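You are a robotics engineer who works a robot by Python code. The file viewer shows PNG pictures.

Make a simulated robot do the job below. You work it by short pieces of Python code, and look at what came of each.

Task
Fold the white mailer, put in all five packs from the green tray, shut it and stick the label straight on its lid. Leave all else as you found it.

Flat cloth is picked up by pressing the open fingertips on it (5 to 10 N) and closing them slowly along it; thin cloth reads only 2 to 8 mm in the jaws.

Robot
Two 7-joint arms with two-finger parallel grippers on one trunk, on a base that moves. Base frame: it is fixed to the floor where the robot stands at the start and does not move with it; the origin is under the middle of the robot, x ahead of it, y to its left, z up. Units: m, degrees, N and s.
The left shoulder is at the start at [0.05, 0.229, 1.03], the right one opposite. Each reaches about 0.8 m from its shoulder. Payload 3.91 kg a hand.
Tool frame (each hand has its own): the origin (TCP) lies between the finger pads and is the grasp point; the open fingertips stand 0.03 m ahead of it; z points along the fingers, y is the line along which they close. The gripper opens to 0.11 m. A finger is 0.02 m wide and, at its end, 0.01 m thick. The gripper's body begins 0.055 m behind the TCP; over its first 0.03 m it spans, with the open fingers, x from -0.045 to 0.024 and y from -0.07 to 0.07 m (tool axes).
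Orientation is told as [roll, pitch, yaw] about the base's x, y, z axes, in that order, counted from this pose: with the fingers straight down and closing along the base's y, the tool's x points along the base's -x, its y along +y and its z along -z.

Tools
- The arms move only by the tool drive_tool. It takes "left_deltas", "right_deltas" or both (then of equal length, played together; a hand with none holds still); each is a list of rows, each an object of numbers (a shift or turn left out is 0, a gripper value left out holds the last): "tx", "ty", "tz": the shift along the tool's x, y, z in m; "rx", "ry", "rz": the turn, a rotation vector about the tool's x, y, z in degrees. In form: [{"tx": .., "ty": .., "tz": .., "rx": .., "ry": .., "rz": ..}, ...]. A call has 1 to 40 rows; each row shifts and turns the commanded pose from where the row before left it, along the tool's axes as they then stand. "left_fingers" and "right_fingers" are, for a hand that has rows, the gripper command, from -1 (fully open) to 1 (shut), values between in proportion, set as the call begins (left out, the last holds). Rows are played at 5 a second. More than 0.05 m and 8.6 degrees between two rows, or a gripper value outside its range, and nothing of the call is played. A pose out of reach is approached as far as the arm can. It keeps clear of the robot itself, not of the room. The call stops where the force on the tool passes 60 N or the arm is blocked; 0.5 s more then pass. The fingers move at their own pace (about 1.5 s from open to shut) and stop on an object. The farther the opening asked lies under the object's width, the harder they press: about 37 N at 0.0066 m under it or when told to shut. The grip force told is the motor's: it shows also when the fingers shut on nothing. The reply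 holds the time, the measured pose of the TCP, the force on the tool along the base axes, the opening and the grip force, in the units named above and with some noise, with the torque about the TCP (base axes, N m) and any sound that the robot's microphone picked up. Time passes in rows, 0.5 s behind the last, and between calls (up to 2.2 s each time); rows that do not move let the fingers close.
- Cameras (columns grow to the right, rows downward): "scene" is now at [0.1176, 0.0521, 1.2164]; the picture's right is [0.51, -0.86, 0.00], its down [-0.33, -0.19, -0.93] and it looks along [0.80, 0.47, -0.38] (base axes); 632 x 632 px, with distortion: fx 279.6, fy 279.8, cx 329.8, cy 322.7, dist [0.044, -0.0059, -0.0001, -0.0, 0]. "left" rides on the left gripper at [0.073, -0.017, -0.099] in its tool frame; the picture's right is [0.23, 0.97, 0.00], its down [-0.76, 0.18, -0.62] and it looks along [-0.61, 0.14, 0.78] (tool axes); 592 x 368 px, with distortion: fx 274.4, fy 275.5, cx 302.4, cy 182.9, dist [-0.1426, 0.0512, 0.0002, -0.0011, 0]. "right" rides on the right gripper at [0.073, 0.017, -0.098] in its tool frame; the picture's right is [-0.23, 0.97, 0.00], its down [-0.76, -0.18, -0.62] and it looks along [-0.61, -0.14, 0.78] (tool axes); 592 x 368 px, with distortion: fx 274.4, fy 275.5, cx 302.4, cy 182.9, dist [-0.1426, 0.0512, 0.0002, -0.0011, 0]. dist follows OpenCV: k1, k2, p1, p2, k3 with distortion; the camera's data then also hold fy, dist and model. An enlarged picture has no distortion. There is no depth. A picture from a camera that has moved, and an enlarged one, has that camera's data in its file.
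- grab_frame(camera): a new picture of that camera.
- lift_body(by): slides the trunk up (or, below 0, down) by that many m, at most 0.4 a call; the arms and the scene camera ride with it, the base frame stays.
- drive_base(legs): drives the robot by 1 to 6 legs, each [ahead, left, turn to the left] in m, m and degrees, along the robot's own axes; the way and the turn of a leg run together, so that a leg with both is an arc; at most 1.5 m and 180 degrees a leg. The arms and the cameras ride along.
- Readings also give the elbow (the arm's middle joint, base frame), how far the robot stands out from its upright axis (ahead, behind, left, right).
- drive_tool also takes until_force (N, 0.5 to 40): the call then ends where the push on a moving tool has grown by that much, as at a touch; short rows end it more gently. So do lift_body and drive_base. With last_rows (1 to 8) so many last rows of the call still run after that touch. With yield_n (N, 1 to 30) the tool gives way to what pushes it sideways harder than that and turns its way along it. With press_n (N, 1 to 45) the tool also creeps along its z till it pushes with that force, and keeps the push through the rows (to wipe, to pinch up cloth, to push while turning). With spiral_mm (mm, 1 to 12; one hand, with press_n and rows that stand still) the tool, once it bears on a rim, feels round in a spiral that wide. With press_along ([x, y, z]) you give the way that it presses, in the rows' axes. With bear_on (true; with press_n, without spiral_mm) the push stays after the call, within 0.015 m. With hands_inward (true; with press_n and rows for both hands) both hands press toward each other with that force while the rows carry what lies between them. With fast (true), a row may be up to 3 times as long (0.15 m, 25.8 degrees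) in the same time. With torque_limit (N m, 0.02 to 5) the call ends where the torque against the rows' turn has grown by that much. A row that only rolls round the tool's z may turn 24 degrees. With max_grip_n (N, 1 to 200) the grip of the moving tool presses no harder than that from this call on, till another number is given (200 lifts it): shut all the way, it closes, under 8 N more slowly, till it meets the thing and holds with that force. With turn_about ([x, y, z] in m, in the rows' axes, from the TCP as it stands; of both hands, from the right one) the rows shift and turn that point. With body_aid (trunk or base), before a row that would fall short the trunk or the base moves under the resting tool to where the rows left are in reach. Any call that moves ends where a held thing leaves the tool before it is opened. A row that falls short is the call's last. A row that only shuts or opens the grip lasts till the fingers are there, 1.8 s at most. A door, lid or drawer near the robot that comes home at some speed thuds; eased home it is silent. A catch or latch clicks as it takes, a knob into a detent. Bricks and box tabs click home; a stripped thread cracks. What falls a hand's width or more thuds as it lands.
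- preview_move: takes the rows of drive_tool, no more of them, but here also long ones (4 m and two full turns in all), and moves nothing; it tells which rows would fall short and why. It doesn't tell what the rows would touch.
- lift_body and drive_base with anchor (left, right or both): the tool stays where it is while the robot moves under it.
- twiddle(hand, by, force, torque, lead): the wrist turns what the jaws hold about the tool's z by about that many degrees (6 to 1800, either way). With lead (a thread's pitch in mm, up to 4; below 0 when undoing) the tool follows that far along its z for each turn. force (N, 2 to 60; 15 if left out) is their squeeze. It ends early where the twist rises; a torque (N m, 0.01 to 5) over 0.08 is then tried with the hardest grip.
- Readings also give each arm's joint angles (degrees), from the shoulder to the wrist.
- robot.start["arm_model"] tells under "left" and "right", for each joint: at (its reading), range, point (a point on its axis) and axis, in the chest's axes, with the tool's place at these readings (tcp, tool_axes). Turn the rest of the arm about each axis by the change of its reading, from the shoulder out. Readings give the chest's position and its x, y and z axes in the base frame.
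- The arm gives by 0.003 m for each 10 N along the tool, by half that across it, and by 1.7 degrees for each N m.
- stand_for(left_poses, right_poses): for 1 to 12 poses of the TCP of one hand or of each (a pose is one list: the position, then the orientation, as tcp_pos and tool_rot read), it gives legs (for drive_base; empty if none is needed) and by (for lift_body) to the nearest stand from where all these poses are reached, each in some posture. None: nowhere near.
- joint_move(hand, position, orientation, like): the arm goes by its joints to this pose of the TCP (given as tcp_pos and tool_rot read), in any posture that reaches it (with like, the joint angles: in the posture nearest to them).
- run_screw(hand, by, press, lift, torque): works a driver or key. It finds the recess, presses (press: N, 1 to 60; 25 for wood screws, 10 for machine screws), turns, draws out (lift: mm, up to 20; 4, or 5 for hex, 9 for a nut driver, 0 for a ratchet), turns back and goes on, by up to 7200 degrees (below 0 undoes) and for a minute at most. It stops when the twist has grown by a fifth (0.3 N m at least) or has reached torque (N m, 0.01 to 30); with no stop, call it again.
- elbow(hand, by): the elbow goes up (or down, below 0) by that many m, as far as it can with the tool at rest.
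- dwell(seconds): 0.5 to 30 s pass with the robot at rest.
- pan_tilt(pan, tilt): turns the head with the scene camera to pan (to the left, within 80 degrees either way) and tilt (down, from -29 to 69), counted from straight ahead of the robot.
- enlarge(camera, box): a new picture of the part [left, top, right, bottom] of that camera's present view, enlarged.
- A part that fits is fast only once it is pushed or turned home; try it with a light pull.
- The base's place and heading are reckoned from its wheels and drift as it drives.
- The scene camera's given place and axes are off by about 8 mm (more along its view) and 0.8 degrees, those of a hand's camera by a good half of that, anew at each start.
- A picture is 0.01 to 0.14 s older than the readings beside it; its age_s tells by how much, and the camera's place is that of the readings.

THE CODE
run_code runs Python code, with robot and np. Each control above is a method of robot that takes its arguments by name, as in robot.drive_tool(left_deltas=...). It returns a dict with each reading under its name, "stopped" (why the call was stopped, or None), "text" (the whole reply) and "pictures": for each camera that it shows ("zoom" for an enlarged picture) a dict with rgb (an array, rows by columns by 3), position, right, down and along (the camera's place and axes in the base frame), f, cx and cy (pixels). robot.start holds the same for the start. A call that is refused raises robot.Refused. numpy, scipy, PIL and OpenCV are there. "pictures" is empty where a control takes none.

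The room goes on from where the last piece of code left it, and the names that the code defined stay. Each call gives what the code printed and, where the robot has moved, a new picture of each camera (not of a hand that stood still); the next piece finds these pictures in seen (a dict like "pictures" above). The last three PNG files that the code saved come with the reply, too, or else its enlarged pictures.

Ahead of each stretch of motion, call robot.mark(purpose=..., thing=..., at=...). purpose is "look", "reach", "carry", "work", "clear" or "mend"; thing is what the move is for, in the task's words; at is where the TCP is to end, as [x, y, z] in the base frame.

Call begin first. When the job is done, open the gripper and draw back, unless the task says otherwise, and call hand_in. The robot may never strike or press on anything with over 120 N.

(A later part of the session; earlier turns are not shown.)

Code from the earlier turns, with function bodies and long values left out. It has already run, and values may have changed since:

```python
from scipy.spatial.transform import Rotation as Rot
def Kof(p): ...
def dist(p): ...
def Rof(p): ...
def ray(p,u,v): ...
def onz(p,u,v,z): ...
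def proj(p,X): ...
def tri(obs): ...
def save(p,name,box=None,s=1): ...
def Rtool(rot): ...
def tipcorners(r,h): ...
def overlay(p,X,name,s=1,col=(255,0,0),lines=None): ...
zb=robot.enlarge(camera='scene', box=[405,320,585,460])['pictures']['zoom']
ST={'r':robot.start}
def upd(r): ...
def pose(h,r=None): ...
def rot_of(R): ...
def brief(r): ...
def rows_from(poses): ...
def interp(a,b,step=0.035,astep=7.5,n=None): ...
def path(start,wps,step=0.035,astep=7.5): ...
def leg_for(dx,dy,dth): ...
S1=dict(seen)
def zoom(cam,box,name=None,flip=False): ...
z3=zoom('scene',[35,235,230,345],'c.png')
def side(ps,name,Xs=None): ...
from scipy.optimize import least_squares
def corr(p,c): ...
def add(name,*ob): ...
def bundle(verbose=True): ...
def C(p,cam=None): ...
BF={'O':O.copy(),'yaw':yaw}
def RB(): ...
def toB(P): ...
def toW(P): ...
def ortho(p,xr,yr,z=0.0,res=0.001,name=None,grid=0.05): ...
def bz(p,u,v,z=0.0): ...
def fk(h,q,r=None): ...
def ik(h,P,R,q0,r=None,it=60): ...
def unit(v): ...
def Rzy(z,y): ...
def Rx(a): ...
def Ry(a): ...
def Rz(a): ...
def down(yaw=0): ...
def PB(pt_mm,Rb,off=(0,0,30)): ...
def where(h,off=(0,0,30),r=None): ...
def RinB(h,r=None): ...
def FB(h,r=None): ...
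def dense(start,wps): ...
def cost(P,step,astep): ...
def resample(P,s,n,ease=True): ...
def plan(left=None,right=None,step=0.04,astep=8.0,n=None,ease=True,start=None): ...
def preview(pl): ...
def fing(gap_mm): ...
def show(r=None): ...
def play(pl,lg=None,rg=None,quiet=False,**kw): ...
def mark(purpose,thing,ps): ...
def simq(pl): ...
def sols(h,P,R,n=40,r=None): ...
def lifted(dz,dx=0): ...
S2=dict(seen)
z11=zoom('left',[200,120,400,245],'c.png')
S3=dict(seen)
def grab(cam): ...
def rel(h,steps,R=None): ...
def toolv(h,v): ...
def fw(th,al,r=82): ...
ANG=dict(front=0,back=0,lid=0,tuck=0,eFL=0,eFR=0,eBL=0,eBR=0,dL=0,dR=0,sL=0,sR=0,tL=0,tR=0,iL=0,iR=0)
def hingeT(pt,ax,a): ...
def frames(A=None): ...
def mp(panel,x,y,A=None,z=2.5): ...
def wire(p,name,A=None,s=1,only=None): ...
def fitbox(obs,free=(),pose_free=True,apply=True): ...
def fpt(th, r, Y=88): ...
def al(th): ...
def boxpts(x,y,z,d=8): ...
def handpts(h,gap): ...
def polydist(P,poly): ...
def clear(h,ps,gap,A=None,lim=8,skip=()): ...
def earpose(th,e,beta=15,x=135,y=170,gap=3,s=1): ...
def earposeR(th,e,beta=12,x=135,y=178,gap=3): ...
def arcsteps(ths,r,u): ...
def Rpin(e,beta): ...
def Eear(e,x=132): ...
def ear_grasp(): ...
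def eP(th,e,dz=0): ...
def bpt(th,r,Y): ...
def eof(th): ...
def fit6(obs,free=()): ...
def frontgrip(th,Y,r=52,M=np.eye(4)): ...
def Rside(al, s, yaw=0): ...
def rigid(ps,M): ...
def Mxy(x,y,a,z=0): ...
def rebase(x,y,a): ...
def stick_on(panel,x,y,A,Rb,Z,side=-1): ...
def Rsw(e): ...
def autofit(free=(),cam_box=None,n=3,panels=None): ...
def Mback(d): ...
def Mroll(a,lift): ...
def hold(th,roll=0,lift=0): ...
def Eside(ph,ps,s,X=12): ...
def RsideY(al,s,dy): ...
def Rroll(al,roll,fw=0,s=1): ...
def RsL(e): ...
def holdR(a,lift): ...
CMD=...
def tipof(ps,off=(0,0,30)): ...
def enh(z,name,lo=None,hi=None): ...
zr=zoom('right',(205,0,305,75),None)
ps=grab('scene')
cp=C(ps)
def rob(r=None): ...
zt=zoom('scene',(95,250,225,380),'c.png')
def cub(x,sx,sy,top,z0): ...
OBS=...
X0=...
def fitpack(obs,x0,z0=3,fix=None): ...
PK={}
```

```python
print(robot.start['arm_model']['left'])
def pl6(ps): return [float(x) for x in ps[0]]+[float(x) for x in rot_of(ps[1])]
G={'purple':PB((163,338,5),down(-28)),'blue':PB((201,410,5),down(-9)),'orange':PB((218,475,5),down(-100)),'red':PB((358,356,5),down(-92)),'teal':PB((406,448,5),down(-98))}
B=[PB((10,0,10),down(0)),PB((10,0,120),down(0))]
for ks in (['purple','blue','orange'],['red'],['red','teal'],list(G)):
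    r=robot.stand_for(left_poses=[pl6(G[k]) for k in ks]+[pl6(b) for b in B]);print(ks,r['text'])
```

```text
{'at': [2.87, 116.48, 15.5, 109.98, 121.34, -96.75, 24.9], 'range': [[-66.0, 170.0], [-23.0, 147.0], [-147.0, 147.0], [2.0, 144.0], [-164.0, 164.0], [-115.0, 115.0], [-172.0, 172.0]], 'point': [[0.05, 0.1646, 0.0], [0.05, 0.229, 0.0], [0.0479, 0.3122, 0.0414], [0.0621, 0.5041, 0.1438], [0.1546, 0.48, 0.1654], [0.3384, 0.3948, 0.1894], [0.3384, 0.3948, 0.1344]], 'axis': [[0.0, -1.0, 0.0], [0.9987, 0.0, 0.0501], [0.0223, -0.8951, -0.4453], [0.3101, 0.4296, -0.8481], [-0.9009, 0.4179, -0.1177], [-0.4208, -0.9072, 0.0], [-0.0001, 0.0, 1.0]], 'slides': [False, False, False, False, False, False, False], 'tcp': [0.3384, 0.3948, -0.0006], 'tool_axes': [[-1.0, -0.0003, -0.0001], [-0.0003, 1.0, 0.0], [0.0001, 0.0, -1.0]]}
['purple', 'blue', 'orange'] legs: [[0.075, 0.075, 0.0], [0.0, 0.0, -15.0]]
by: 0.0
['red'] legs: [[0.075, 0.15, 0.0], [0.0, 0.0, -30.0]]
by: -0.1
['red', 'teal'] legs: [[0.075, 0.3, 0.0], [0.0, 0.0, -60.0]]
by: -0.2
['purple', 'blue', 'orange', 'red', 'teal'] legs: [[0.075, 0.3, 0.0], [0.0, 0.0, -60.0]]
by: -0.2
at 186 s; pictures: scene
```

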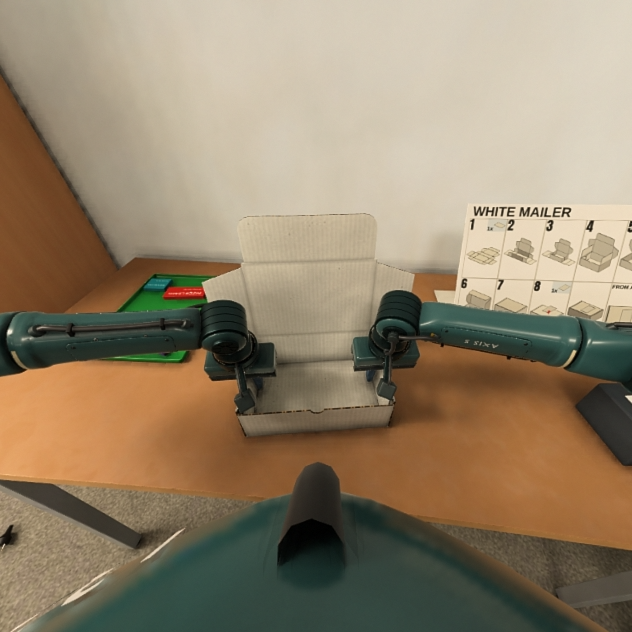

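```python
print(np.round(zb['position'],3),np.round(zb['along'],2),zb.get('cam'))
save(zb,'a.png',s=1.3)
pics={k:v for k,v in globals().items() if isinstance(v,dict) and 'rgb' in v}
for k,v in pics.items():
    W=np.array([0.70,0.04,0.86]);c=(W-np.array(v['position']))@np.array(v['along'])
    uv=proj(v,W)[0]
    if c>0 and 0<uv[0]<np.array(v['rgb']).shape[1] and 0<uv[1]<np.array(v['rgb']).shape[0]: print(k,v.get('cam'),np.round(v['position'],3),uv.round(),round(v['f']))
z=zoom('scene',(540,350,632,470),'b.png')
print(type(S1),type(S2),type(S3))
```

```text
[0.118 0.052 1.216] [ 0.8   0.47 -0.38] scene
zb scene [0.118 0.052 1.216] [256. 318.] 1020
<class 'dict'> <class 'dict'> <class 'dict'>
at 186 s; pictures: a.png, b.png
```

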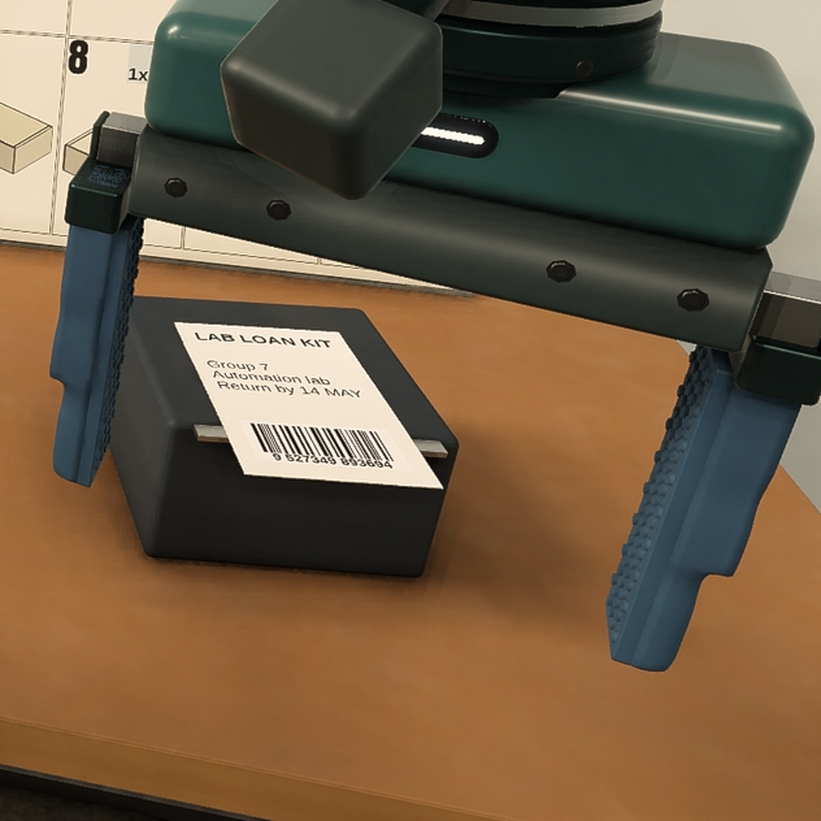

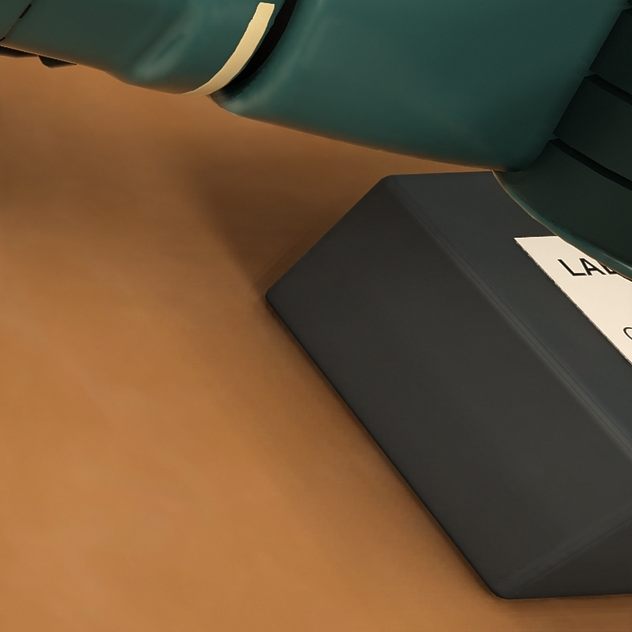

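```python
z['cam']='scene';zdisp=z
X,e=tri([(C(zb),175/1.3,322/1.3),(C(z),514,237)]);print('label far-left',X.round(4),e,(toB(X)*1000).round())
for zz in (0.860,0.865,0.870):
    L=np.array([onz(C(zb),u/1.3,v/1.3,zz) for u,v in[(175,322),(345,332),(443,489),(244,474)]])
    print(zz,(toB(L)*1000).round()[:,:2].tolist(),[round(np.linalg.norm(L[i]-L[i-1])*1000,1) for i in range(4)],np.degrees(np.arctan2(*(L[0]-L[3])[1::-1])))
for u,v in[(148,556),(425,577)]: print('disp bottom',(bz(zb,u/1.3,v/1.3)*1000).round())
for u,v in[(265,298),(503,598)]: print('disp bottom',(bz(z,u,v)*1000).round())
for u,v in[(196,426),(447,442)]: print('bar',(bz(zb,u/1.3,v/1.3,0.064)*1000).round())
for u,v in[(457,305),(520,312),(434,291),(438,302)]: print('sheet',(bz(ps,u,v)*1000).round())
r=ST['r'];print((toB(np.r_[r['robot x, y, heading'][:2],0.8])*1000).round(),np.degrees(BF['yaw']))
```

```text
label far-left [0.7306 0.107  0.8636] [0.0004967872051687918, 0.000496787205168687] [ -87. -524.   63.]
0.86 [[-80.0, -527.0], [-83.0, -608.0], [-203.0, -599.0], [-199.0, -521.0]] [np.float64(119.2), np.float64(81.6), np.float64(120.0), np.float64(79.0)] 23.811472499049795
0.865 [[-88.0, -524.0], [-92.0, -604.0], [-210.0, -595.0], [-206.0, -517.0]] [np.float64(117.5), np.float64(80.4), np.float64(118.3), np.float64(77.9)] 23.81147249904979
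0.87 [[-96.0, -520.0], [-100.0, -600.0], [-216.0, -591.0], [-212.0, -514.0]] [np.float64(115.9), np.float64(79.3), np.float64(116.6), np.float64(76.8)] 23.81147249904978
disp bottom [-183. -494.    0.]
disp bottom [-188. -612.    0.]
disp bottom [ -68. -490.    0.]
disp bottom [-174. -488.    0.]
bar [-173. -508.   64.]
bar [-177. -612.   64.]
sheet [ 253. -400.    0.]
sheet [ 210. -552.    0.]
sheet [ 323. -361.    0.]
sheet [ 270. -353.    0.]
[-438.   20.   -0.] 26.799716804395896
at 186 s; pictures: none, as the robot has not moved
```

```python
def robframe(r=None):
    r=r or ST['r'];x,y,h=r['robot x, y, heading'];return np.array([x,y,0]),Rz(h)
def PR(tip,Rr):
    o,Rh=robframe();R=Rh@Rr;return o+Rh@np.array(tip)-R@[0,0,0.03],R
for ahead in (0.44,0.48,0.52):
  for p in (10,30):
    for s in (1,-1):
        Rr=Rzy((np.cos(np.radians(p)),0,-np.sin(np.radians(p))),(0,0,s))
        ps_=PR((ahead-0.035,0,0.895),Rr)
        t=robot.stand_for(right_poses=[pl6(ps_)])['text'].replace('\n',' ')
        print(ahead,p,s,'cam side y',Rr[1,0].round(1),t)
for u,v in[(135,545),(560,607)]: print('leg foot',(toB(onz(cp,u,v,0.0))*1000).round())
```

```text
0.44 10 1 cam side y 1.0 legs: [] by: 0.0
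0.44 10 -1 cam side y -1.0 legs: [] by: 0.0
0.44 30 1 cam side y 1.0 legs: [] by: 0.0
0.44 30 -1 cam side y -1.0 legs: [] by: 0.0
0.48 10 1 cam side y 1.0 legs: [] by: 0.0
0.48 10 -1 cam side y -1.0 legs: [] by: 0.0
0.48 30 1 cam side y 1.0 legs: [] by: 0.0
0.48 30 -1 cam side y -1.0 legs: [] by: 0.0
0.52 10 1 cam side y 1.0 legs: [] by: 0.0
0.52 10 -1 cam side y -1.0 legs: [] by: 0.0
0.52 30 1 cam side y 1.0 legs: [] by: 0.0
0.52 30 -1 cam side y -1.0 legs: [] by: 0.0
leg foot [ -34.  677. -800.]
leg foot [-300. -730. -800.]
at 186 s; pictures: scene
```

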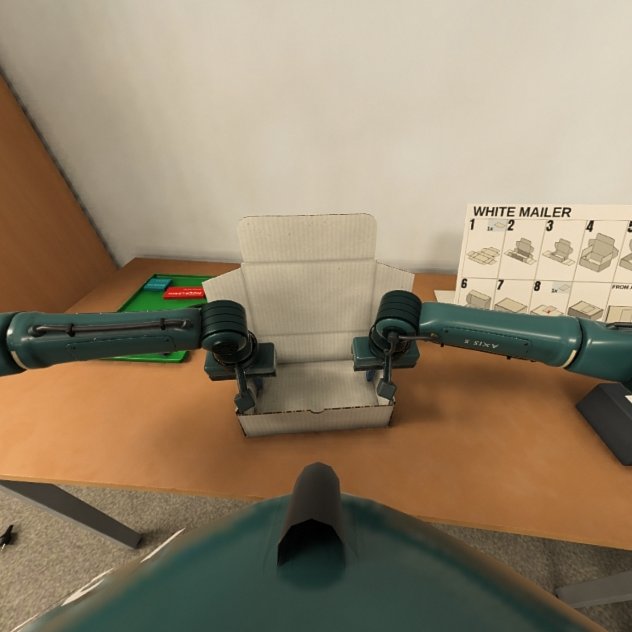

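```python
def fake(cx,cy,hd,dz=0):
    r=dict(ST['r']);W=toW([cx/1000,cy/1000,0]);Rh=Rz(hd+np.degrees(BF['yaw']))
    r['chest position']=[W[0],W[1],1.128+dz];r['chest axes']=Rh.T.tolist();return r
def edge_d(x,y): return (-196+0.16*y-x)*0.987
ql=ST['r']['left_joint angles'];qr=ST['r']['right_joint angles']
for c in [(-360,160,-38),(-357,190,-42),(-352,210,-42),(-352,220,-48),(-345,260,-40)]:
    f_=fake(*c);print(c,'edge',round(edge_d(*c[:2])))
    for nm,tp,Rb in[('teal',(406,448,5),down(-98)),('teal15',(406,448,5),Rz(-98)@Ry(15)@down(0)),('red',(358,356,5),down(-92)),('orange',(218,475,5),down(-100)),('purple',(163,338,5),down(-28))]:
        P,R=PB(tp,Rb);q,e,pts=ik('left',P,R,ql,f_,it=100);print('  ',nm,Rb[:,2].round(2),q.round(),round(e,4),'elbow',(toB(pts[3])*1000).round())
    for s in(1,-1):
        Rb=Rz(-3)@Rzy((np.cos(0.26),0,-np.sin(0.26)),(0,0,s));P,R=PB((-183,-557,63),Rb)
        so=sols('right',P,R,n=12,r=f_);print('   label',s,[(o[0].round().tolist(),round(o[1])) for o in so[:2]])
```

```text
(-360, 160, -38) edge 187
   teal [ 0.  0. -1.] [  73.   57.  -80.   14.   92.  -80. -104.] 0.0 elbow [114. 396. 276.]
   teal15 [ 0.04  0.26 -0.97] [ 74.  62. -87.  35.  80. -78. -85.] 0.0 elbow [106. 423. 283.]
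   red [ 0.  0. -1.] [ 73.  71. -86.  60.  91. -77. -66.] 0.0 elbow [ 87. 466. 293.]
   orange [ 0.  0. -1.] [ 67. 104. -92.  95.  94. -65. -73.] 0.0 elbow [-33. 583. 350.]
   purple [ 0.  0. -1.] [ 64.  97. -87. 116.  83. -69.  30.] 0.0 elbow [ -1. 564. 336.]
   label 1 [([25.0, 27.0, 33.0, 63.0, 79.0, -79.0, 13.0], 36), ([53.0, 71.0, -80.0, 63.0, 9.0, 43.0, 155.0], 17)]
   label -1 [([47.0, 71.0, -71.0, 63.0, 4.0, 43.0, -22.0], 61), ([34.0, 68.0, -51.0, 63.0, -11.0, 43.0, -14.0], 61)]
(-357, 190, -42) edge 189
   teal [ 0.  0. -1.] [ 70.  70. -83.  35.  96. -78. -92.] 0.0 elbow [112. 458. 287.]
   teal15 [ 0.04  0.26 -0.97] [ 72.  69. -87.  45.  81. -78. -78.] 0.0 elbow [113. 456. 290.]
   red [ 0.  0. -1.] [ 71.  76. -86.  65.  92. -76. -61.] 0.0 elbow [ 98. 487. 299.]
   orange [ 0.  0. -1.] [ 66. 109. -93.  99.  94. -63. -68.] 0.0 elbow [-21. 599. 359.]
   purple [ 0.  0. -1.] [ 63.  99. -87. 119.  82. -67.  35.] 0.0 elbow [ 20. 575. 342.]
   label 1 [([35.0, 42.0, -5.0, 46.0, 112.0, -64.0, 4.0], 44), ([37.0, 31.0, 22.0, 46.0, 83.0, -76.0, 6.0], 39)]
   label -1 [([58.0, 59.0, -78.0, 46.0, -2.0, 51.0, -18.0], 44), ([37.0, 49.0, -23.0, 46.0, -50.0, 58.0, 0.0], 44)]
(-352, 210, -42) edge 187
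   teal [ 0.  0. -1.] [ 70.  71. -83.  41.  95. -77. -87.] 0.0 elbow [115. 484. 289.]
   teal15 [ 0.04  0.26 -0.97] [ 73.  69. -88.  49.  80. -79. -74.] 0.0 elbow [119. 475. 291.]
   red [ 0.  0. -1.] [ 72.  75. -86.  67.  91. -76. -58.] 0.0 elbow [106. 502. 298.]
   orange [ 0.  0. -1.] [ 66. 108. -92. 102.  92. -64. -64.] 0.0 elbow [-11. 617. 358.]
   purple [ 0.  0. -1.] [ 64.  97. -87. 120.  81. -69.  39.] 0.0 elbow [ 35. 587. 336.]
   label 1 [([43.0, 36.0, 10.0, 34.0, 94.0, -73.0, 0.0], 32), ([43.0, 42.0, -9.0, 34.0, 113.0, -68.0, -1.0], 32)]
   label -1 [([69.0, 54.0, -104.0, 34.0, 19.0, 59.0, -23.0], 32), ([77.0, 52.0, -128.0, 34.0, -141.0, -61.0, 151.0], 19)]
(-352, 220, -48) edge 189
   teal [ 0.  0. -1.] [ 67.  81. -85.  47. 100. -74. -85.] 0.0 elbow [119. 492. 303.]
   teal15 [ 0.04  0.26 -0.97] [ 70.  79. -88.  55.  82. -78. -72.] 0.0 elbow [124. 483. 301.]
   red [ 0.  0. -1.] [ 69.  84. -87.  72.  93. -73. -57.] 0.0 elbow [112. 505. 311.]
   orange [ 0.  0. -1.] [ 65. 116. -96. 105.  94. -60. -65.] 0.0 elbow [ -6. 608. 376.]
   purple [ 0.  0. -1.] [ 61. 105. -88. 123.  82. -64.  40.] 0.0 elbow [ 42. 579. 357.]
   label 1 []
   label -1 []
(-345, 260, -40) edge 188
   teal [ 0.  0. -1.] [ 73.  66. -84.  46.  92. -78. -79.] 0.0 elbow [123. 527. 287.]
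   teal15 [ 0.04  0.26 -0.97] [ 75.  63. -89.  51.  78. -82. -68.] 0.0 elbow [130. 508. 288.]
   red [ 0.  0. -1.] [ 74.  67. -87.  67.  89. -77. -52.] 0.0 elbow [122. 530. 291.]
   orange [ 0.  0. -1.] [ 67. 100. -90. 106.  88. -67. -54.] 0.0 elbow [ 13. 661. 342.]
   purple [ 0.  0. -1.] [ 67.  85. -86. 119.  79. -74.  47.] 0.0 elbow [ 71. 611. 311.]
   label 1 []
   label -1 []
at 186 s; pictures: none, as the robot has not moved
```

```python
r=ST['r'];o=toB(np.r_[r['robot x, y, heading'][:2],0.8])*1000;hd=r['robot x, y, heading'][2]-np.degrees(BF['yaw'])
d=(Rz(-hd)@np.array([-357-o[0],190-o[1],0]))/1000;leg=leg_for(d[0],d[1],-42-hd);print(leg)
BF1={'O':BF['O'].copy(),'yaw':BF['yaw']}   # frame in which PK is given
PKW={k:(toW([v[0]/1000,v[1]/1000,0]),v[2]+np.degrees(BF['yaw']),v[3:]) for k,v in PK.items()}
LABW=np.array([onz(C(zb),u/1.3,v/1.3,0.8636) for u,v in[(175,322),(345,332),(443,489),(244,474)]])
end=toW(np.array([-357,190,0])/1000)+RB()@Rz(-42-hd)@(RB().T@(pose('left')[0]-toW(o/1000))+[0.03,0,0.01])
robot.mark(purpose='carry',thing='white mailer: along to the stand from which the packs are in reach',at=[float(x) for x in end])
L=rel('left',[(0,0,7),(0,0,8),(5,0,7),(15,0,0),(10,0,0)]);Rr=rel('right',[(0,0,8),(0,0,10),(5,0,8),(15,0,0),(10,0,0)])
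r=upd(robot.drive_tool(left_deltas=L,right_deltas=Rr,left_fingers=1,right_fingers=1,max_grip_n=9));show()
```

```text
[0.006573373066363941, 0.19121399931259334, -37.100283195604106]
t 187.4 stopped: None
  left tip [ 56.3 124.3  16.7] z [ 0.27 -0.   -0.96] y [0. 1. 0.] F [-1.5  1.9 -1. ] gap 0.0097 g 9.3 q [ 79  40 -95 107  63 -77  76]
  right tip [  54.5 -126.5   14.6] z [ 0.26 -0.   -0.97] y [ 0.01  1.   -0.  ] F [ 1.6 -2.  -0.4] gap 0.0094 g 16.6 q [  74   31  -87   99 -118   80 -115]
  > left joints allow a turn about the tool's z of: [260.0, -100.0]
  > right joints allow a turn about the tool's z of: [320.0, -60.0]
at 187 s; pictures: scene, right, left
```

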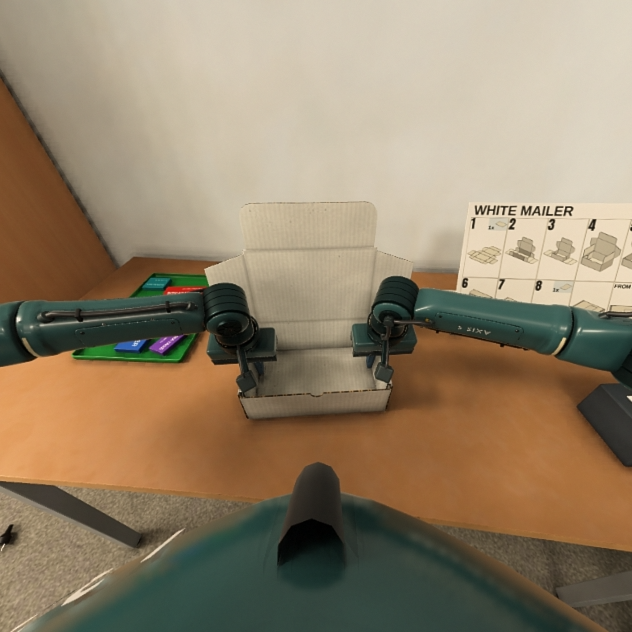

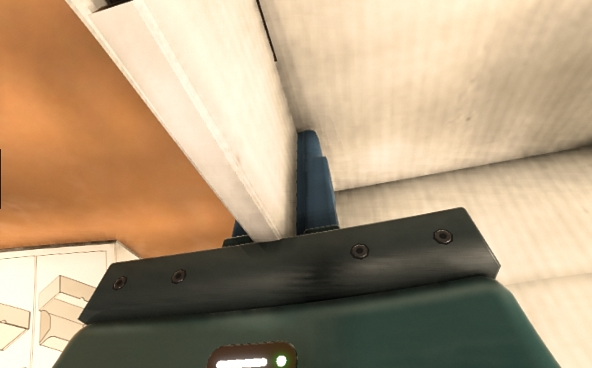

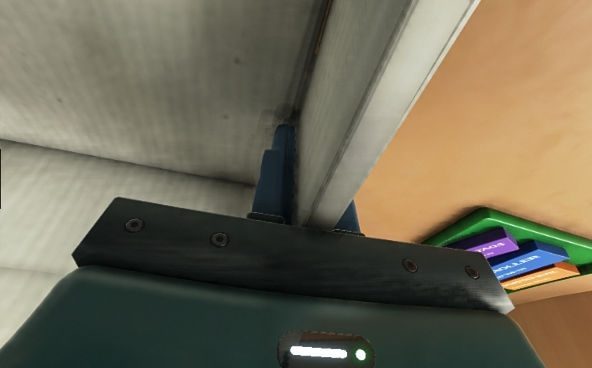

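```python
r0=ST['r'];PL0,PR0=pose('left'),pose('right')
r=upd(robot.drive_base(legs=[leg]));print(r['text'])
```

```text
t: 189.8
left_tcp_pos: [0.6664, 0.65, 0.8452]
left_tool_rot: [0.1, -15.4, -10.4]
left_contact_force: [-2.2, 1.6, -1.3]
left_moment: [0.0, -0.13, -0.18]
left_finger_gap: 0.0097
left_grip_force: 9.4
left_joint angles: [79.0, 40.0, -94.8, 106.7, 63.2, -77.0, 75.6]
left_elbow: [0.5617, 0.9502, 1.0783]
right_tcp_pos: [0.6212, 0.4028, 0.8426]
right_tool_rot: [0.1, -14.9, -10.4]
right_contact_force: [0.9, -2.0, 0.0]
right_moment: [0.05, 0.15, -0.2]
right_finger_gap: 0.0094
right_grip_force: 16.6
right_joint angles: [73.6, 31.2, -87.4, 98.8, -118.2, 79.7, -115.2]
right_elbow: [0.3767, 0.1865, 1.0504]
trunk travel left (down, up): [-0.348, 0.155]
robot x, y, heading: [0.1705, 0.626, -15.2]
stands out: [0.524, 0.295, 0.473, 0.432]
chest position: [0.1702, 0.6265, 1.1284]
chest axes: [[0.9661, -0.2581, -0.0001], [0.2581, 0.9661, 0.0001], [0.0001, -0.0002, 1.0]]
head pan, tilt: [-0.1, 42.0]
at 190 s; pictures: scene, right, left
```

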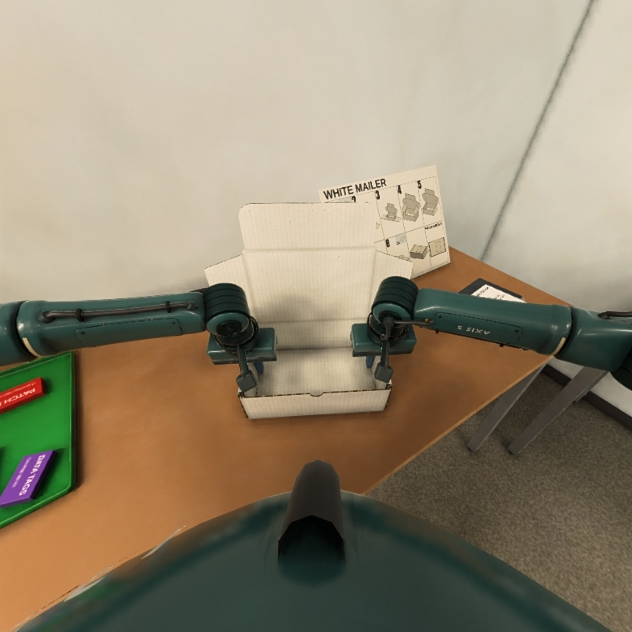

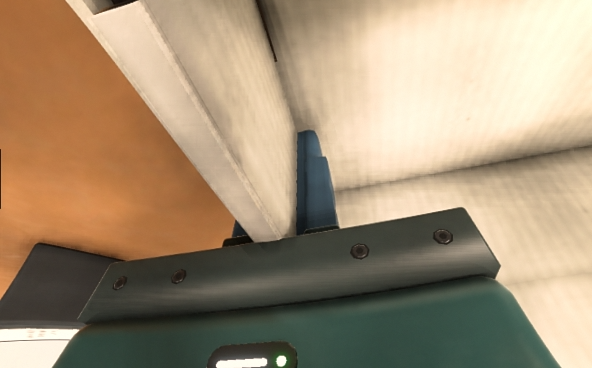

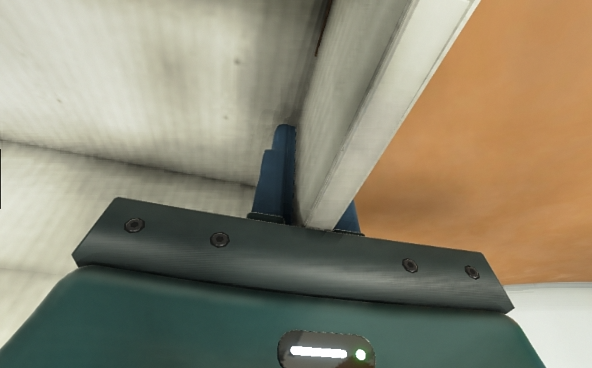

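```python
def tipW(h): P,R=pose(h);return P+R@[0,0,0.03]
a,b=tipW('left'),tipW('right');yaw=np.arctan2(*(a-b)[1::-1])-np.pi/2
BF['yaw']=yaw;m=(a+b)/2;BF['O']=np.r_[(m-Rz(np.degrees(yaw))@[0.026,0,0])[:2],0.8005];print(BF,np.degrees(yaw))
def pkB(k):
    W,y,d=PKW[k];return np.r_[toB(W)[:2]*1000,y-np.degrees(BF['yaw']),d]
for k in PKW: print(k,pkB(k).round(1))
print('label',(toB(LABW)*1000).round().tolist())
for p in[(253,-400),(210,-552),(323,-361),(270,-353),(-68,-490),(-183,-494)]:
    W=np.array([p[0],p[1],0])/1000@Rz(np.degrees(BF1['yaw'])).T+BF1['O'];print(p,(toB(W)*1000).round())
z=zoom('scene',(0,340,170,540));z['cam']='scene';zt2=z
def drawpacks(p,name,s=1,ks=None,z0=3):
    X=[];Ls=[]
    for k in ks or PKW:
        n=len(X);X+=[toW(cub(pkB(k),sx,sy,1,z0)/1000) for sx,sy in[(1,1),(1,-1),(-1,-1),(-1,1)]];Ls+=[(n+i,n+(i+1)%4) for i in range(4)]
    overlay(C(p),np.array(X),name,s=s,lines=Ls,col=(255,255,0))
drawpacks(z,'a.png',1.3,['purple','red','blue'])
qr=ST['r']['right_joint angles'];ql=ST['r']['left_joint angles']
for h,s,q0 in(('right',-1,qr),('left',1,ql)):
    for cam in(1,-1):
        Rb=np.c_[[0,0,cam],np.cross([0,-s,0],[0,0,cam]),[0,-s,0]]
        for tp in[(130,s*165,180),(100,s*70,180),(108,s*92,290)]:
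            so=sols(h,*PB(tp,Rb),n=10);print(h,'cam',cam,tp,[(o[0].round().astype(int).tolist(),round(o[1])) for o in so[:3]])
```

```text
{'O': array([0.6259, 0.5297, 0.8005]), 'yaw': np.float64(-0.1818556575903354)} -10.419561660502453
orange [-181.9  583.1   27.3   85.1   48.7    9.6]
blue [-156.5  521.    28.4  119.5   55.2    9.3]
purple [-143.3  440.9    9.2   68.2   39.7   10. ]
red [  1.  573.2 -55.2 109.6  43.5  11.7]
teal [-16.1 675.9 -60.4  58.4  49.3  10.9]
label [[180.0, -397.0, 63.0], [226.0, -463.0, 63.0], [127.0, -528.0, 63.0], [83.0, -463.0, 63.0]]
(253, -400) [375. -93.   0.]
(210, -552) [ 433. -240.    0.]
(323, -361) [407. -19.   0.]
(270, -353) [360. -45.   0.]
(-68, -490) [ 174. -358.    0.]
(-183, -494) [  85. -431.    0.]
right cam 1 (130, -165, 180) [([66, 18, -34, 22, 127, -99, 85], 16), ([65, 14, -11, 22, 105, -103, 87], 12)]
right cam 1 (100, -70, 180) [([78, 30, -98, 55, 6, 69, -109], 46), ([48, 7, -8, 55, -79, 92, -78], 23), ([90, 26, -124, 55, -149, -73, 60], 15)]
right cam 1 (108, -92, 290) [([90, 34, -97, 59, 6, 70, -97], 45), ([63, 23, -35, 59, 131, -80, 108], 33), ([57, 6, 0, 59, 97, -97, 116], 18)]
right cam -1 (130, -165, 180) [([73, 22, -77, 22, -13, 95, 78], 20), ([83, 20, -129, 22, -146, -96, -111], 18), ([68, 20, -50, 22, -38, 97, 83], 18)]
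right cam -1 (100, -70, 180) [([53, 20, -37, 55, -51, 79, 96], 36), ([47, 5, -4, 55, 98, -94, -77], 21), ([96, -14, 143, 55, 122, 114, 51], 1)]
right cam -1 (108, -92, 290) [([77, 33, -70, 59, -18, 71, 95], 44), ([95, 33, -108, 59, 15, 71, 78], 39), ([61, 21, -30, 59, 126, -82, -70], 33)]
left cam 1 (130, 165, 180) [([48, 29, -17, 51, 122, -92, 97], 23), ([47, 23, -3, 51, -71, 98, -80], 17), ([88, 41, -124, 51, -153, -82, 63], 11)]
left cam 1 (100, 70, 180) [([73, 45, -89, 70, 1, 60, -107], 55), ([51, 38, -49, 70, -33, 65, -88], 50), ([44, 31, -31, 70, -50, 72, -80], 43)]
left cam 1 (108, 92, 290) [([74, 48, -71, 73, -14, 62, -86], 53), ([99, 47, -112, 74, 17, 62, -105], 35), ([56, 37, -34, 73, 135, -71, 111], 29)]
left cam -1 (130, 165, 180) [([71, 44, -84, 51, -3, 79, 76], 36), ([52, 35, -32, 51, 136, -87, -87], 28), ([88, 41, -124, 51, -153, -82, -117], 11)]
left cam -1 (100, 70, 180) [([38, 17, -7, 70, -73, 85, 108], 30), ([93, 40, -127, 70, -148, -65, -125], 16)]
left cam -1 (108, 92, 290) [([75, 48, -71, 73, -14, 62, 94], 53), ([93, 48, -102, 73, 10, 61, 80], 45), ([57, 39, -37, 73, 138, -70, -70], 26)]
at 190 s; pictures: a.png
```

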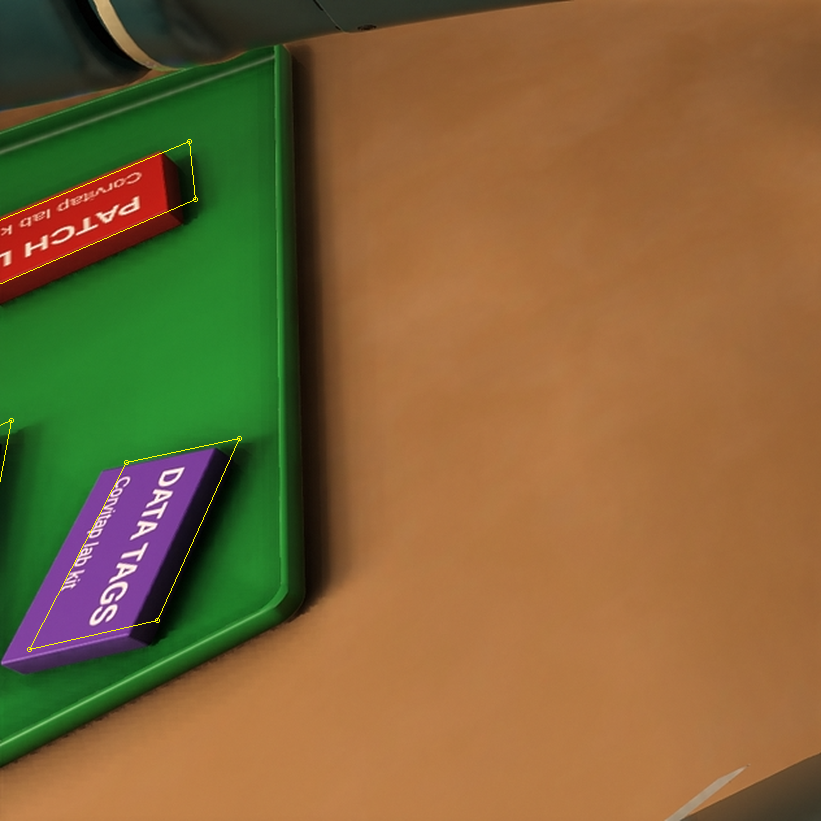

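```python
for k in PKW: PKW[k]=(PKW[k][0]+RB()@[-0.004,0.009,0],)+PKW[k][1:]
def Rin(s,pitch=0,cam=1):
    """fingers pointing inward from side s (+1 left), pitched down; closing along X"""
    z=np.array([0,-s*np.cos(np.radians(pitch)),-np.sin(np.radians(pitch))]);x=cam*np.array([0,-s*np.sin(np.radians(pitch)),np.cos(np.radians(pitch))]);return np.c_[x,np.cross(z,x),z]
def chk(pl,gaps,A=None,lim=6,skip=(),every=1):
    for h,P in pl.items():
        for i,p in enumerate(P):
            if i%every: continue
            c=clear(h,p,gaps[h],A,lim,skip)
            if c: print(h,i,tipof(p),c)
tl,tr=where('left'),where('right');Rl=Ry(-15)@down(0)
pk=pkB('purple');print(pk)
WL=[PB((tl[0]-24,125,105),Rl),PB((-25,190,125),Ry(-10)@down(2)),PB((pk[0]-5,pk[1]+5,85),down(pk[2]))]
WR=[PB((tr[0]-24,-125,105),Rl),PB((-10,-165,135),Rot.from_matrix(Rl).as_matrix()@Rot.from_rotvec(Rot.from_matrix(Rl.T@Rin(-1)).as_rotvec()*0.2).as_matrix()),PB((40,-255,185),Rin(-1))]
st={'left':PB(tl-[0,0,6],Rl),'right':PB(tr-[0,0,6],Rl)}
pl=plan(left=WL,right=WR,start=st,step=0.045)
chk(pl,{'left':60,'right':65});preview(pl);simq(pl)
```

```text
[-147.2845  449.8928    9.2373   68.2006   39.7102   10.0457]
left 0 [ 26.  125.6   9.8] {'f-/base': 4, 'body/sL': 1, 'body/tL': -1, 'body/iL': 2}
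right 0 [  26.  -125.6    7.1] {'f+/table': 5, 'f+/base': 2, 'f-/table': 5, 'body/eFR': 5, 'body/sR': 1, 'body/tR': -1, 'body/iR': 2}
preview 20 rows: every row is in reach
left 0 [ 78.  40. -94. 106.  63. -77.  75.] err 0.0000 elbow [-140.  401.  273.] wrist [-31. 126. 222.]
left 4 [ 86.  42. -90. 114.  72. -86.  77.] err 0.0000 elbow [-142.  412.  312.] wrist [-52. 125. 306.]
left 8 [ 92.  58. -90. 122.  83. -87.  71.] err 0.0000 elbow [-196.  473.  334.] wrist [-67. 202. 340.]
left 12 [ 89.  76. -89. 128.  85. -87.  61.] err 0.0000 elbow [-282.  525.  327.] wrist [-97. 289. 329.]
left 16 [ 82.  94. -85. 128.  87. -85.  46.] err 0.0000 elbow [-374.  547.  330.] wrist [-126.  377.  316.]
left 20 [ 72. 106. -80. 122.  90. -81.  31.] err 0.0000 elbow [-435.  545.  351.] wrist [-152.  455.  305.]
right 0 [  75.   31.  -91.   99. -118.   77. -114.] err 0.0000 elbow [-180. -384.  257.] wrist [ -31. -126.  220.]
right 4 [  90.   38.  -90.  106.  -96.   82. -112.] err 0.0000 elbow [-193. -416.  329.] wrist [ -38. -158.  332.]
right 8 [  88.   46.  -85.   92.  -70.   83. -117.] err 0.0000 elbow [-222. -447.  321.] wrist [  15. -264.  340.]
right 12 [  81.   48.  -80.   75.  -49.   87. -117.] err 0.0000 elbow [-231. -452.  295.] wrist [  54. -357.  300.]
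right 16 [  72.   48.  -75.   61.  -30.   91. -110.] err 0.0000 elbow [-239. -453.  266.] wrist [  60. -432.  240.]
right 20 [ 64.  49. -70.  56. -14.  90. -99.] err 0.0000 elbow [-255. -457.  239.] wrist [  40. -475.  185.]
at 190 s; pictures: scene
```

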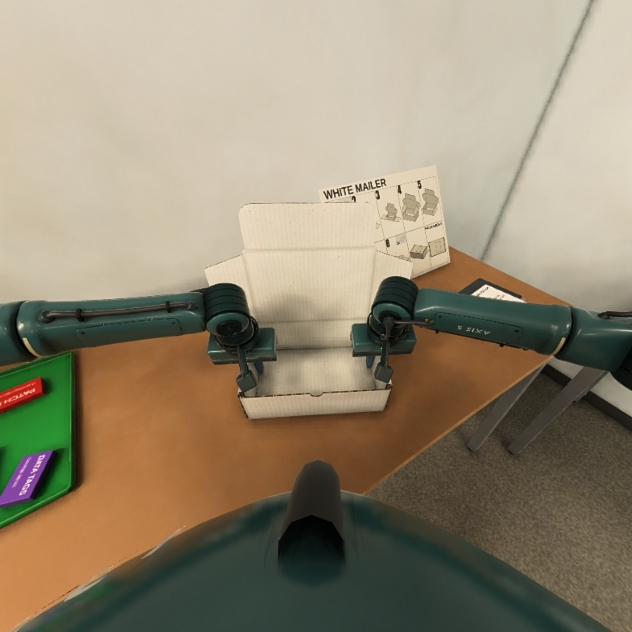

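```python
mark('carry','white mailer: set it down',st['left'])
r=upd(robot.drive_tool(left_deltas=rel('left',[(0,0,-7)]),right_deltas=rel('right',[(0,0,-6)])));show()
pl=plan(left=WL,right=WR,step=0.045)
for h in pl: pl[h]=[pl[h][0]]+pl[h]
mark('reach','purple pack in the green tray',WL[-1])
r=play(pl,lg=58,rg=65,max_grip_n=200)
CMD['left'],CMD['right']=WL[-1],WR[-1]
```

```text
t 190.3 stopped: None
  left tip [ 27.1 125.5  10.8] z [ 0.26 -0.   -0.97] y [ 0.  1. -0.] F [0.  1.6 5.5] gap 0.0097 g 9.0 q [ 78  40 -95 106  63 -76  75]
  right tip [  26.2 -125.1    8.9] z [ 0.25 -0.   -0.97] y [0. 1. 0.] F [ 2.1 -2.4  2.3] gap 0.0094 g 16.9 q [  73   31  -88   98 -118   79 -116]
  > left joints allow a turn about the tool's z of: [260.0, -160.0]
  > right joints allow a turn about the tool's z of: [320.0, -60.0]
t 196.2 stopped: None
  left tip [-153.2  454.2   83.7] z [ 0.01 -0.   -1.  ] y [-0.17  0.99 -0.  ] F [ 0.7 -0.3 -0.2] gap 0.0582 g 0.0 q [ 83 106 -89 123  88 -84  32]
  right tip [  38.2 -255.6  182. ] z [-0.  1. -0.] y [1.   0.   0.01] F [-0.1  0.3  0.5] gap 0.0651 g 0.1 q [ 57  47 -55  56 -24  92 -95]
  > left joints allow a turn about the tool's z of: [200.0, -140.0]
  > right joints allow a turn about the tool's z of: [290.0, -80.0]
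at 196 s; pictures: scene, right, left
```

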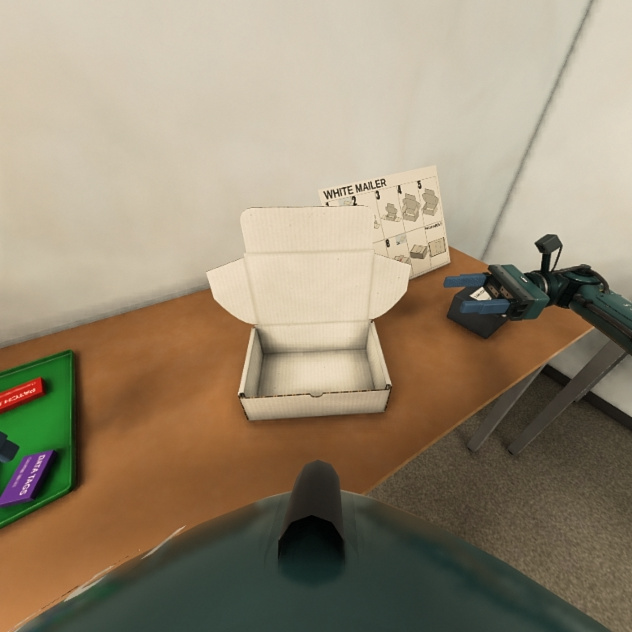

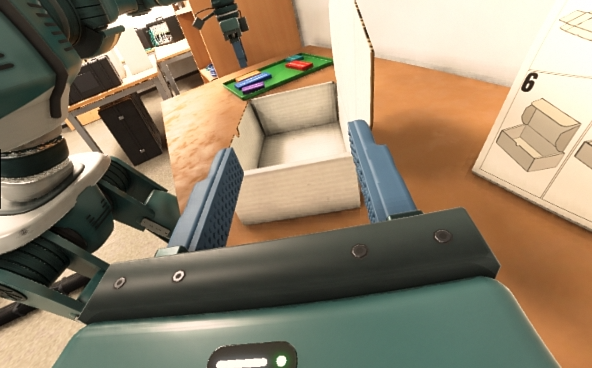

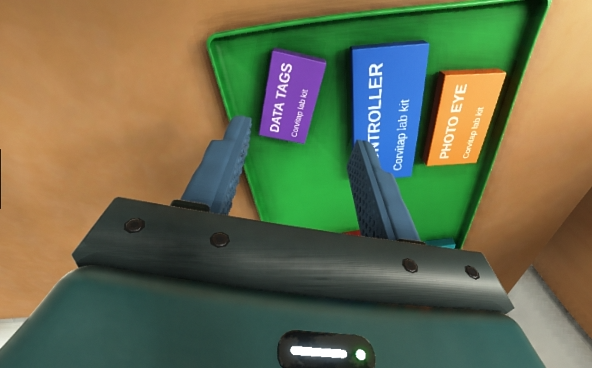

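```python
h1=zoom('left',(240,30,400,190));h1['cam']='left';save(h1,'a.png',s=1.5)
h2=zoom('left',(390,30,550,190));h2['cam']='left';save(h2,'b.png',s=1.5)
h3=zoom('scene',(225,300,405,430));h3['cam']='scene';wire(h3,'c.png',s=1.5)
print(np.array(h1['rgb']).shape)
```

```text
(373, 592, 3)
at 196 s; pictures: a.png, b.png, c.png
```

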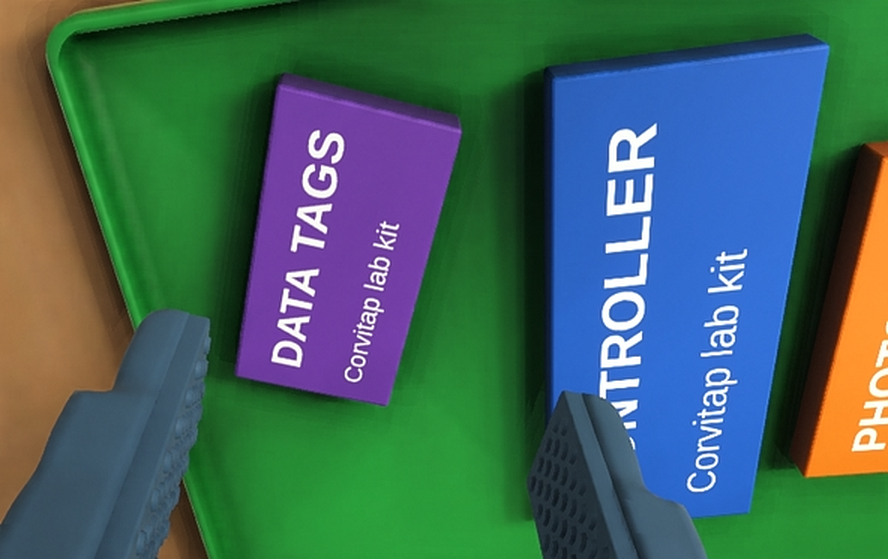

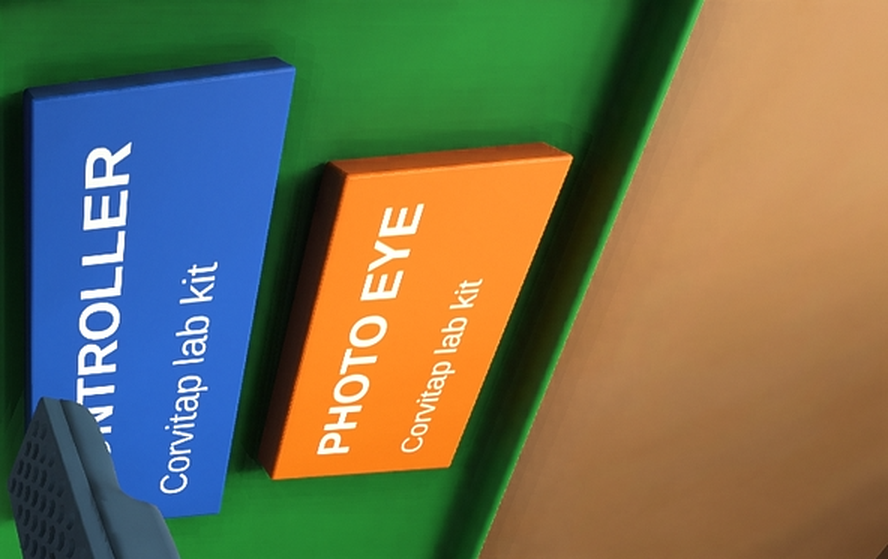

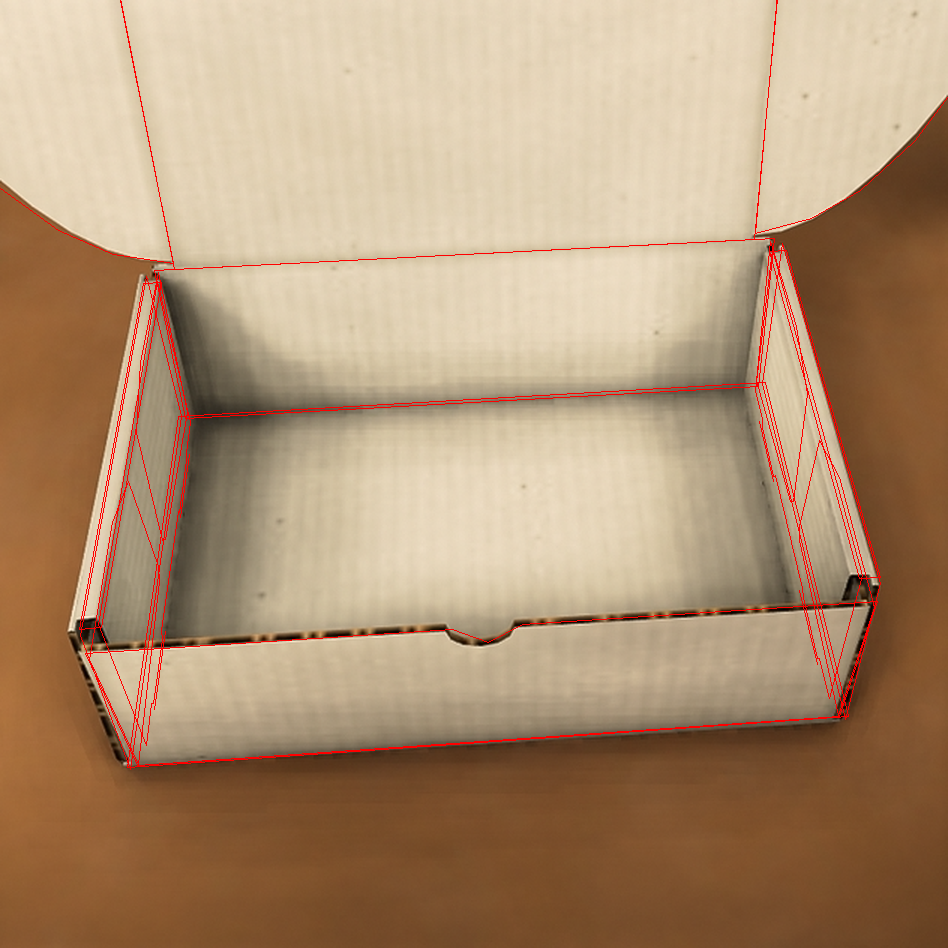

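```python
def sc(p,s,L): return [(p,(u+.5)/s-.5,(v+.5)/s-.5,*r) for u,v,*r in L]
O2={'purple':sc(h1,1.5,[(277,85,-1,-1,1),(461,129,-1,1,1),(386,405,1,1,1),(235,376,1,-1,1),(283,73,-1,-1,0),(458,116,-1,1,0)])+sc(zt2,1.3,[(101,472,1,1,1),(214,449,1,-1,1),(130,634,-1,-1,1),(1,663,-1,1,1),(226,459,1,-1,0),(147,643,-1,-1,0),(24,673,-1,1,0)]),
'blue':sc(h1,1.5,[(553,80,-1,-1,1),(829,44,-1,1,1),(750,512,1,1,1),(545,69,-1,-1,0),(808,34,-1,1,0)])+sc(h2,1.5,[(34,100,-1,-1,1),(296,69,-1,1,1),(220,513,1,1,1),(26,90,-1,-1,0),(275,58,-1,1,0)]),
'orange':sc(h2,1.5,[(346,173,-1,-1,1),(573,154,-1,1,1),(449,467,1,1,1),(273,479,1,-1,1),(328,161,-1,-1,0),(544,142,-1,1,0),(258,458,1,-1,0)])}
def setpk(k,x): PKW[k]=(toW([x[0]/1000,x[1]/1000,0]),x[2]+np.degrees(BF['yaw']),np.array(x[3:]))
for k in O2:
    for z0 in(0,3,6):
        x,e=fitpack(O2[k],pkB(k),z0=z0);print(k,z0,x.round(1),round(e,2))
x,e=fitpack(O2['purple'][:6],pkB('purple'));print('hand only',x.round(1),e)
for k in O2: setpk(k,fitpack(O2[k][:6] if k=='purple' else O2[k],pkB(k))[0])
# fingertip check of the hand camera
P,R=pose('left');g=ST['r']['left_finger_gap']/2
overlay(C(h1),[P+R@[x,s*(g+t),0.03] for s in(1,-1) for x in(.01,-.01) for t in (0,.01)],'a.png',s=1.5)
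```

```text
purple 0 [-146.6  448.9    9.7   69.4   39.    12.3] 0.97
purple 3 [-147.   448.     9.7   69.1   39.    10.4] 0.49
purple 6 [-147.5  447.1    9.7   68.9   38.9    8.4] 0.63
blue 0 [-160.9  530.    28.9  121.2   56.3   11.6] 0.15
blue 3 [-161.8  528.6   28.9  119.5   55.5   11.5] 0.14
blue 6 [-162.7  527.2   28.9  117.9   54.8   11.3] 0.14
orange 0 [-187.3  593.7   27.2   86.5   50.6   11. ] 0.16
orange 3 [-187.8  591.4   27.2   85.3   49.9   10.8] 0.16
orange 6 [-188.4  589.1   27.2   84.1   49.2   10.7] 0.16
hand only [-147.   447.8    9.2   69.7   39.6   10.9] 0.13163289151444682
at 196 s; pictures: a.png
```

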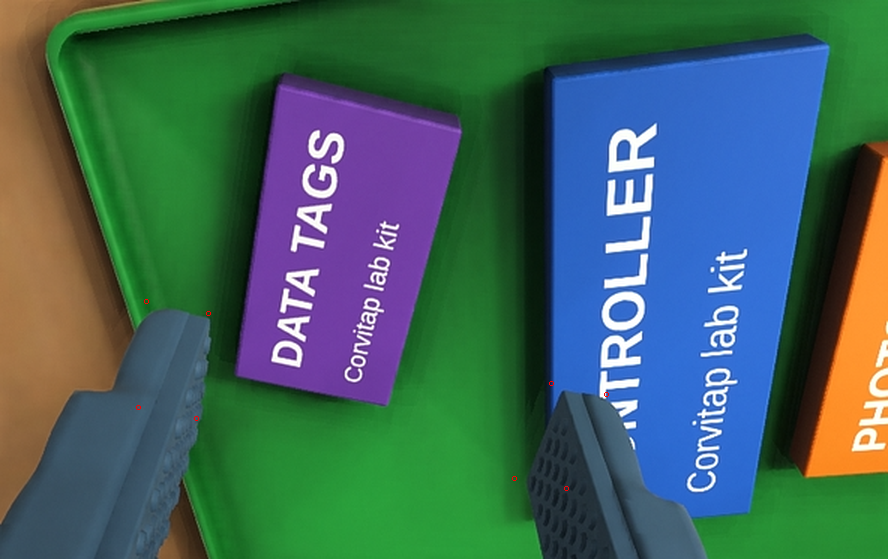

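```python
def grip(h,gap=0,n=15,rows=1):
    r=upd(robot.drive_tool(**{h+'_deltas':[{}]*rows,h+'_fingers':fing(gap)},max_grip_n=n));show();return r
pk=pkB('purple');tg=PB((pk[0],pk[1],5),down(pk[2]))
mark('reach','purple pack',tg)
r=play(plan(left=[PB((pk[0],pk[1],35),down(pk[2])),tg],step=0.025),lg=54)
r=grip('left',0,15)
```

```text
t 198.3 stopped: None
  left tip [-149.7  448.4    5.9] z [-0.  0. -1.] y [-0.16  0.99  0.  ] F [ 0.4  0.1 -0.5] gap 0.0544 g 0.1 q [ 75 100 -98 120  81 -70  34]
  right tip [  38.2 -255.9  182. ] z [-0.01  1.    0.  ] y [1.   0.01 0.01] F [0.  0.  0.1] gap 0.0651 g 0.1 q [ 57  47 -55  56 -24  92 -95]
  > left joints allow a turn about the tool's z of: [200.0, -130.0]
t 199.6 stopped: None
  left tip [-149.6  448.5    6. ] z [-0.  0. -1.] y [-0.16  0.99  0.  ] F [0.4 0.4 0.3] gap 0.0391 g 12.5 q [ 75 100 -98 120  81 -70  34]
  right tip [  38.2 -255.9  182. ] z [-0.01  1.    0.  ] y [1.   0.01 0.01] F [-1.1 -0.2  0. ] gap 0.0651 g 0.0 q [ 57  47 -55  56 -24  92 -95]
  > left joints allow a turn about the tool's z of: [200.0, -130.0]
at 200 s; pictures: scene, right, left
```

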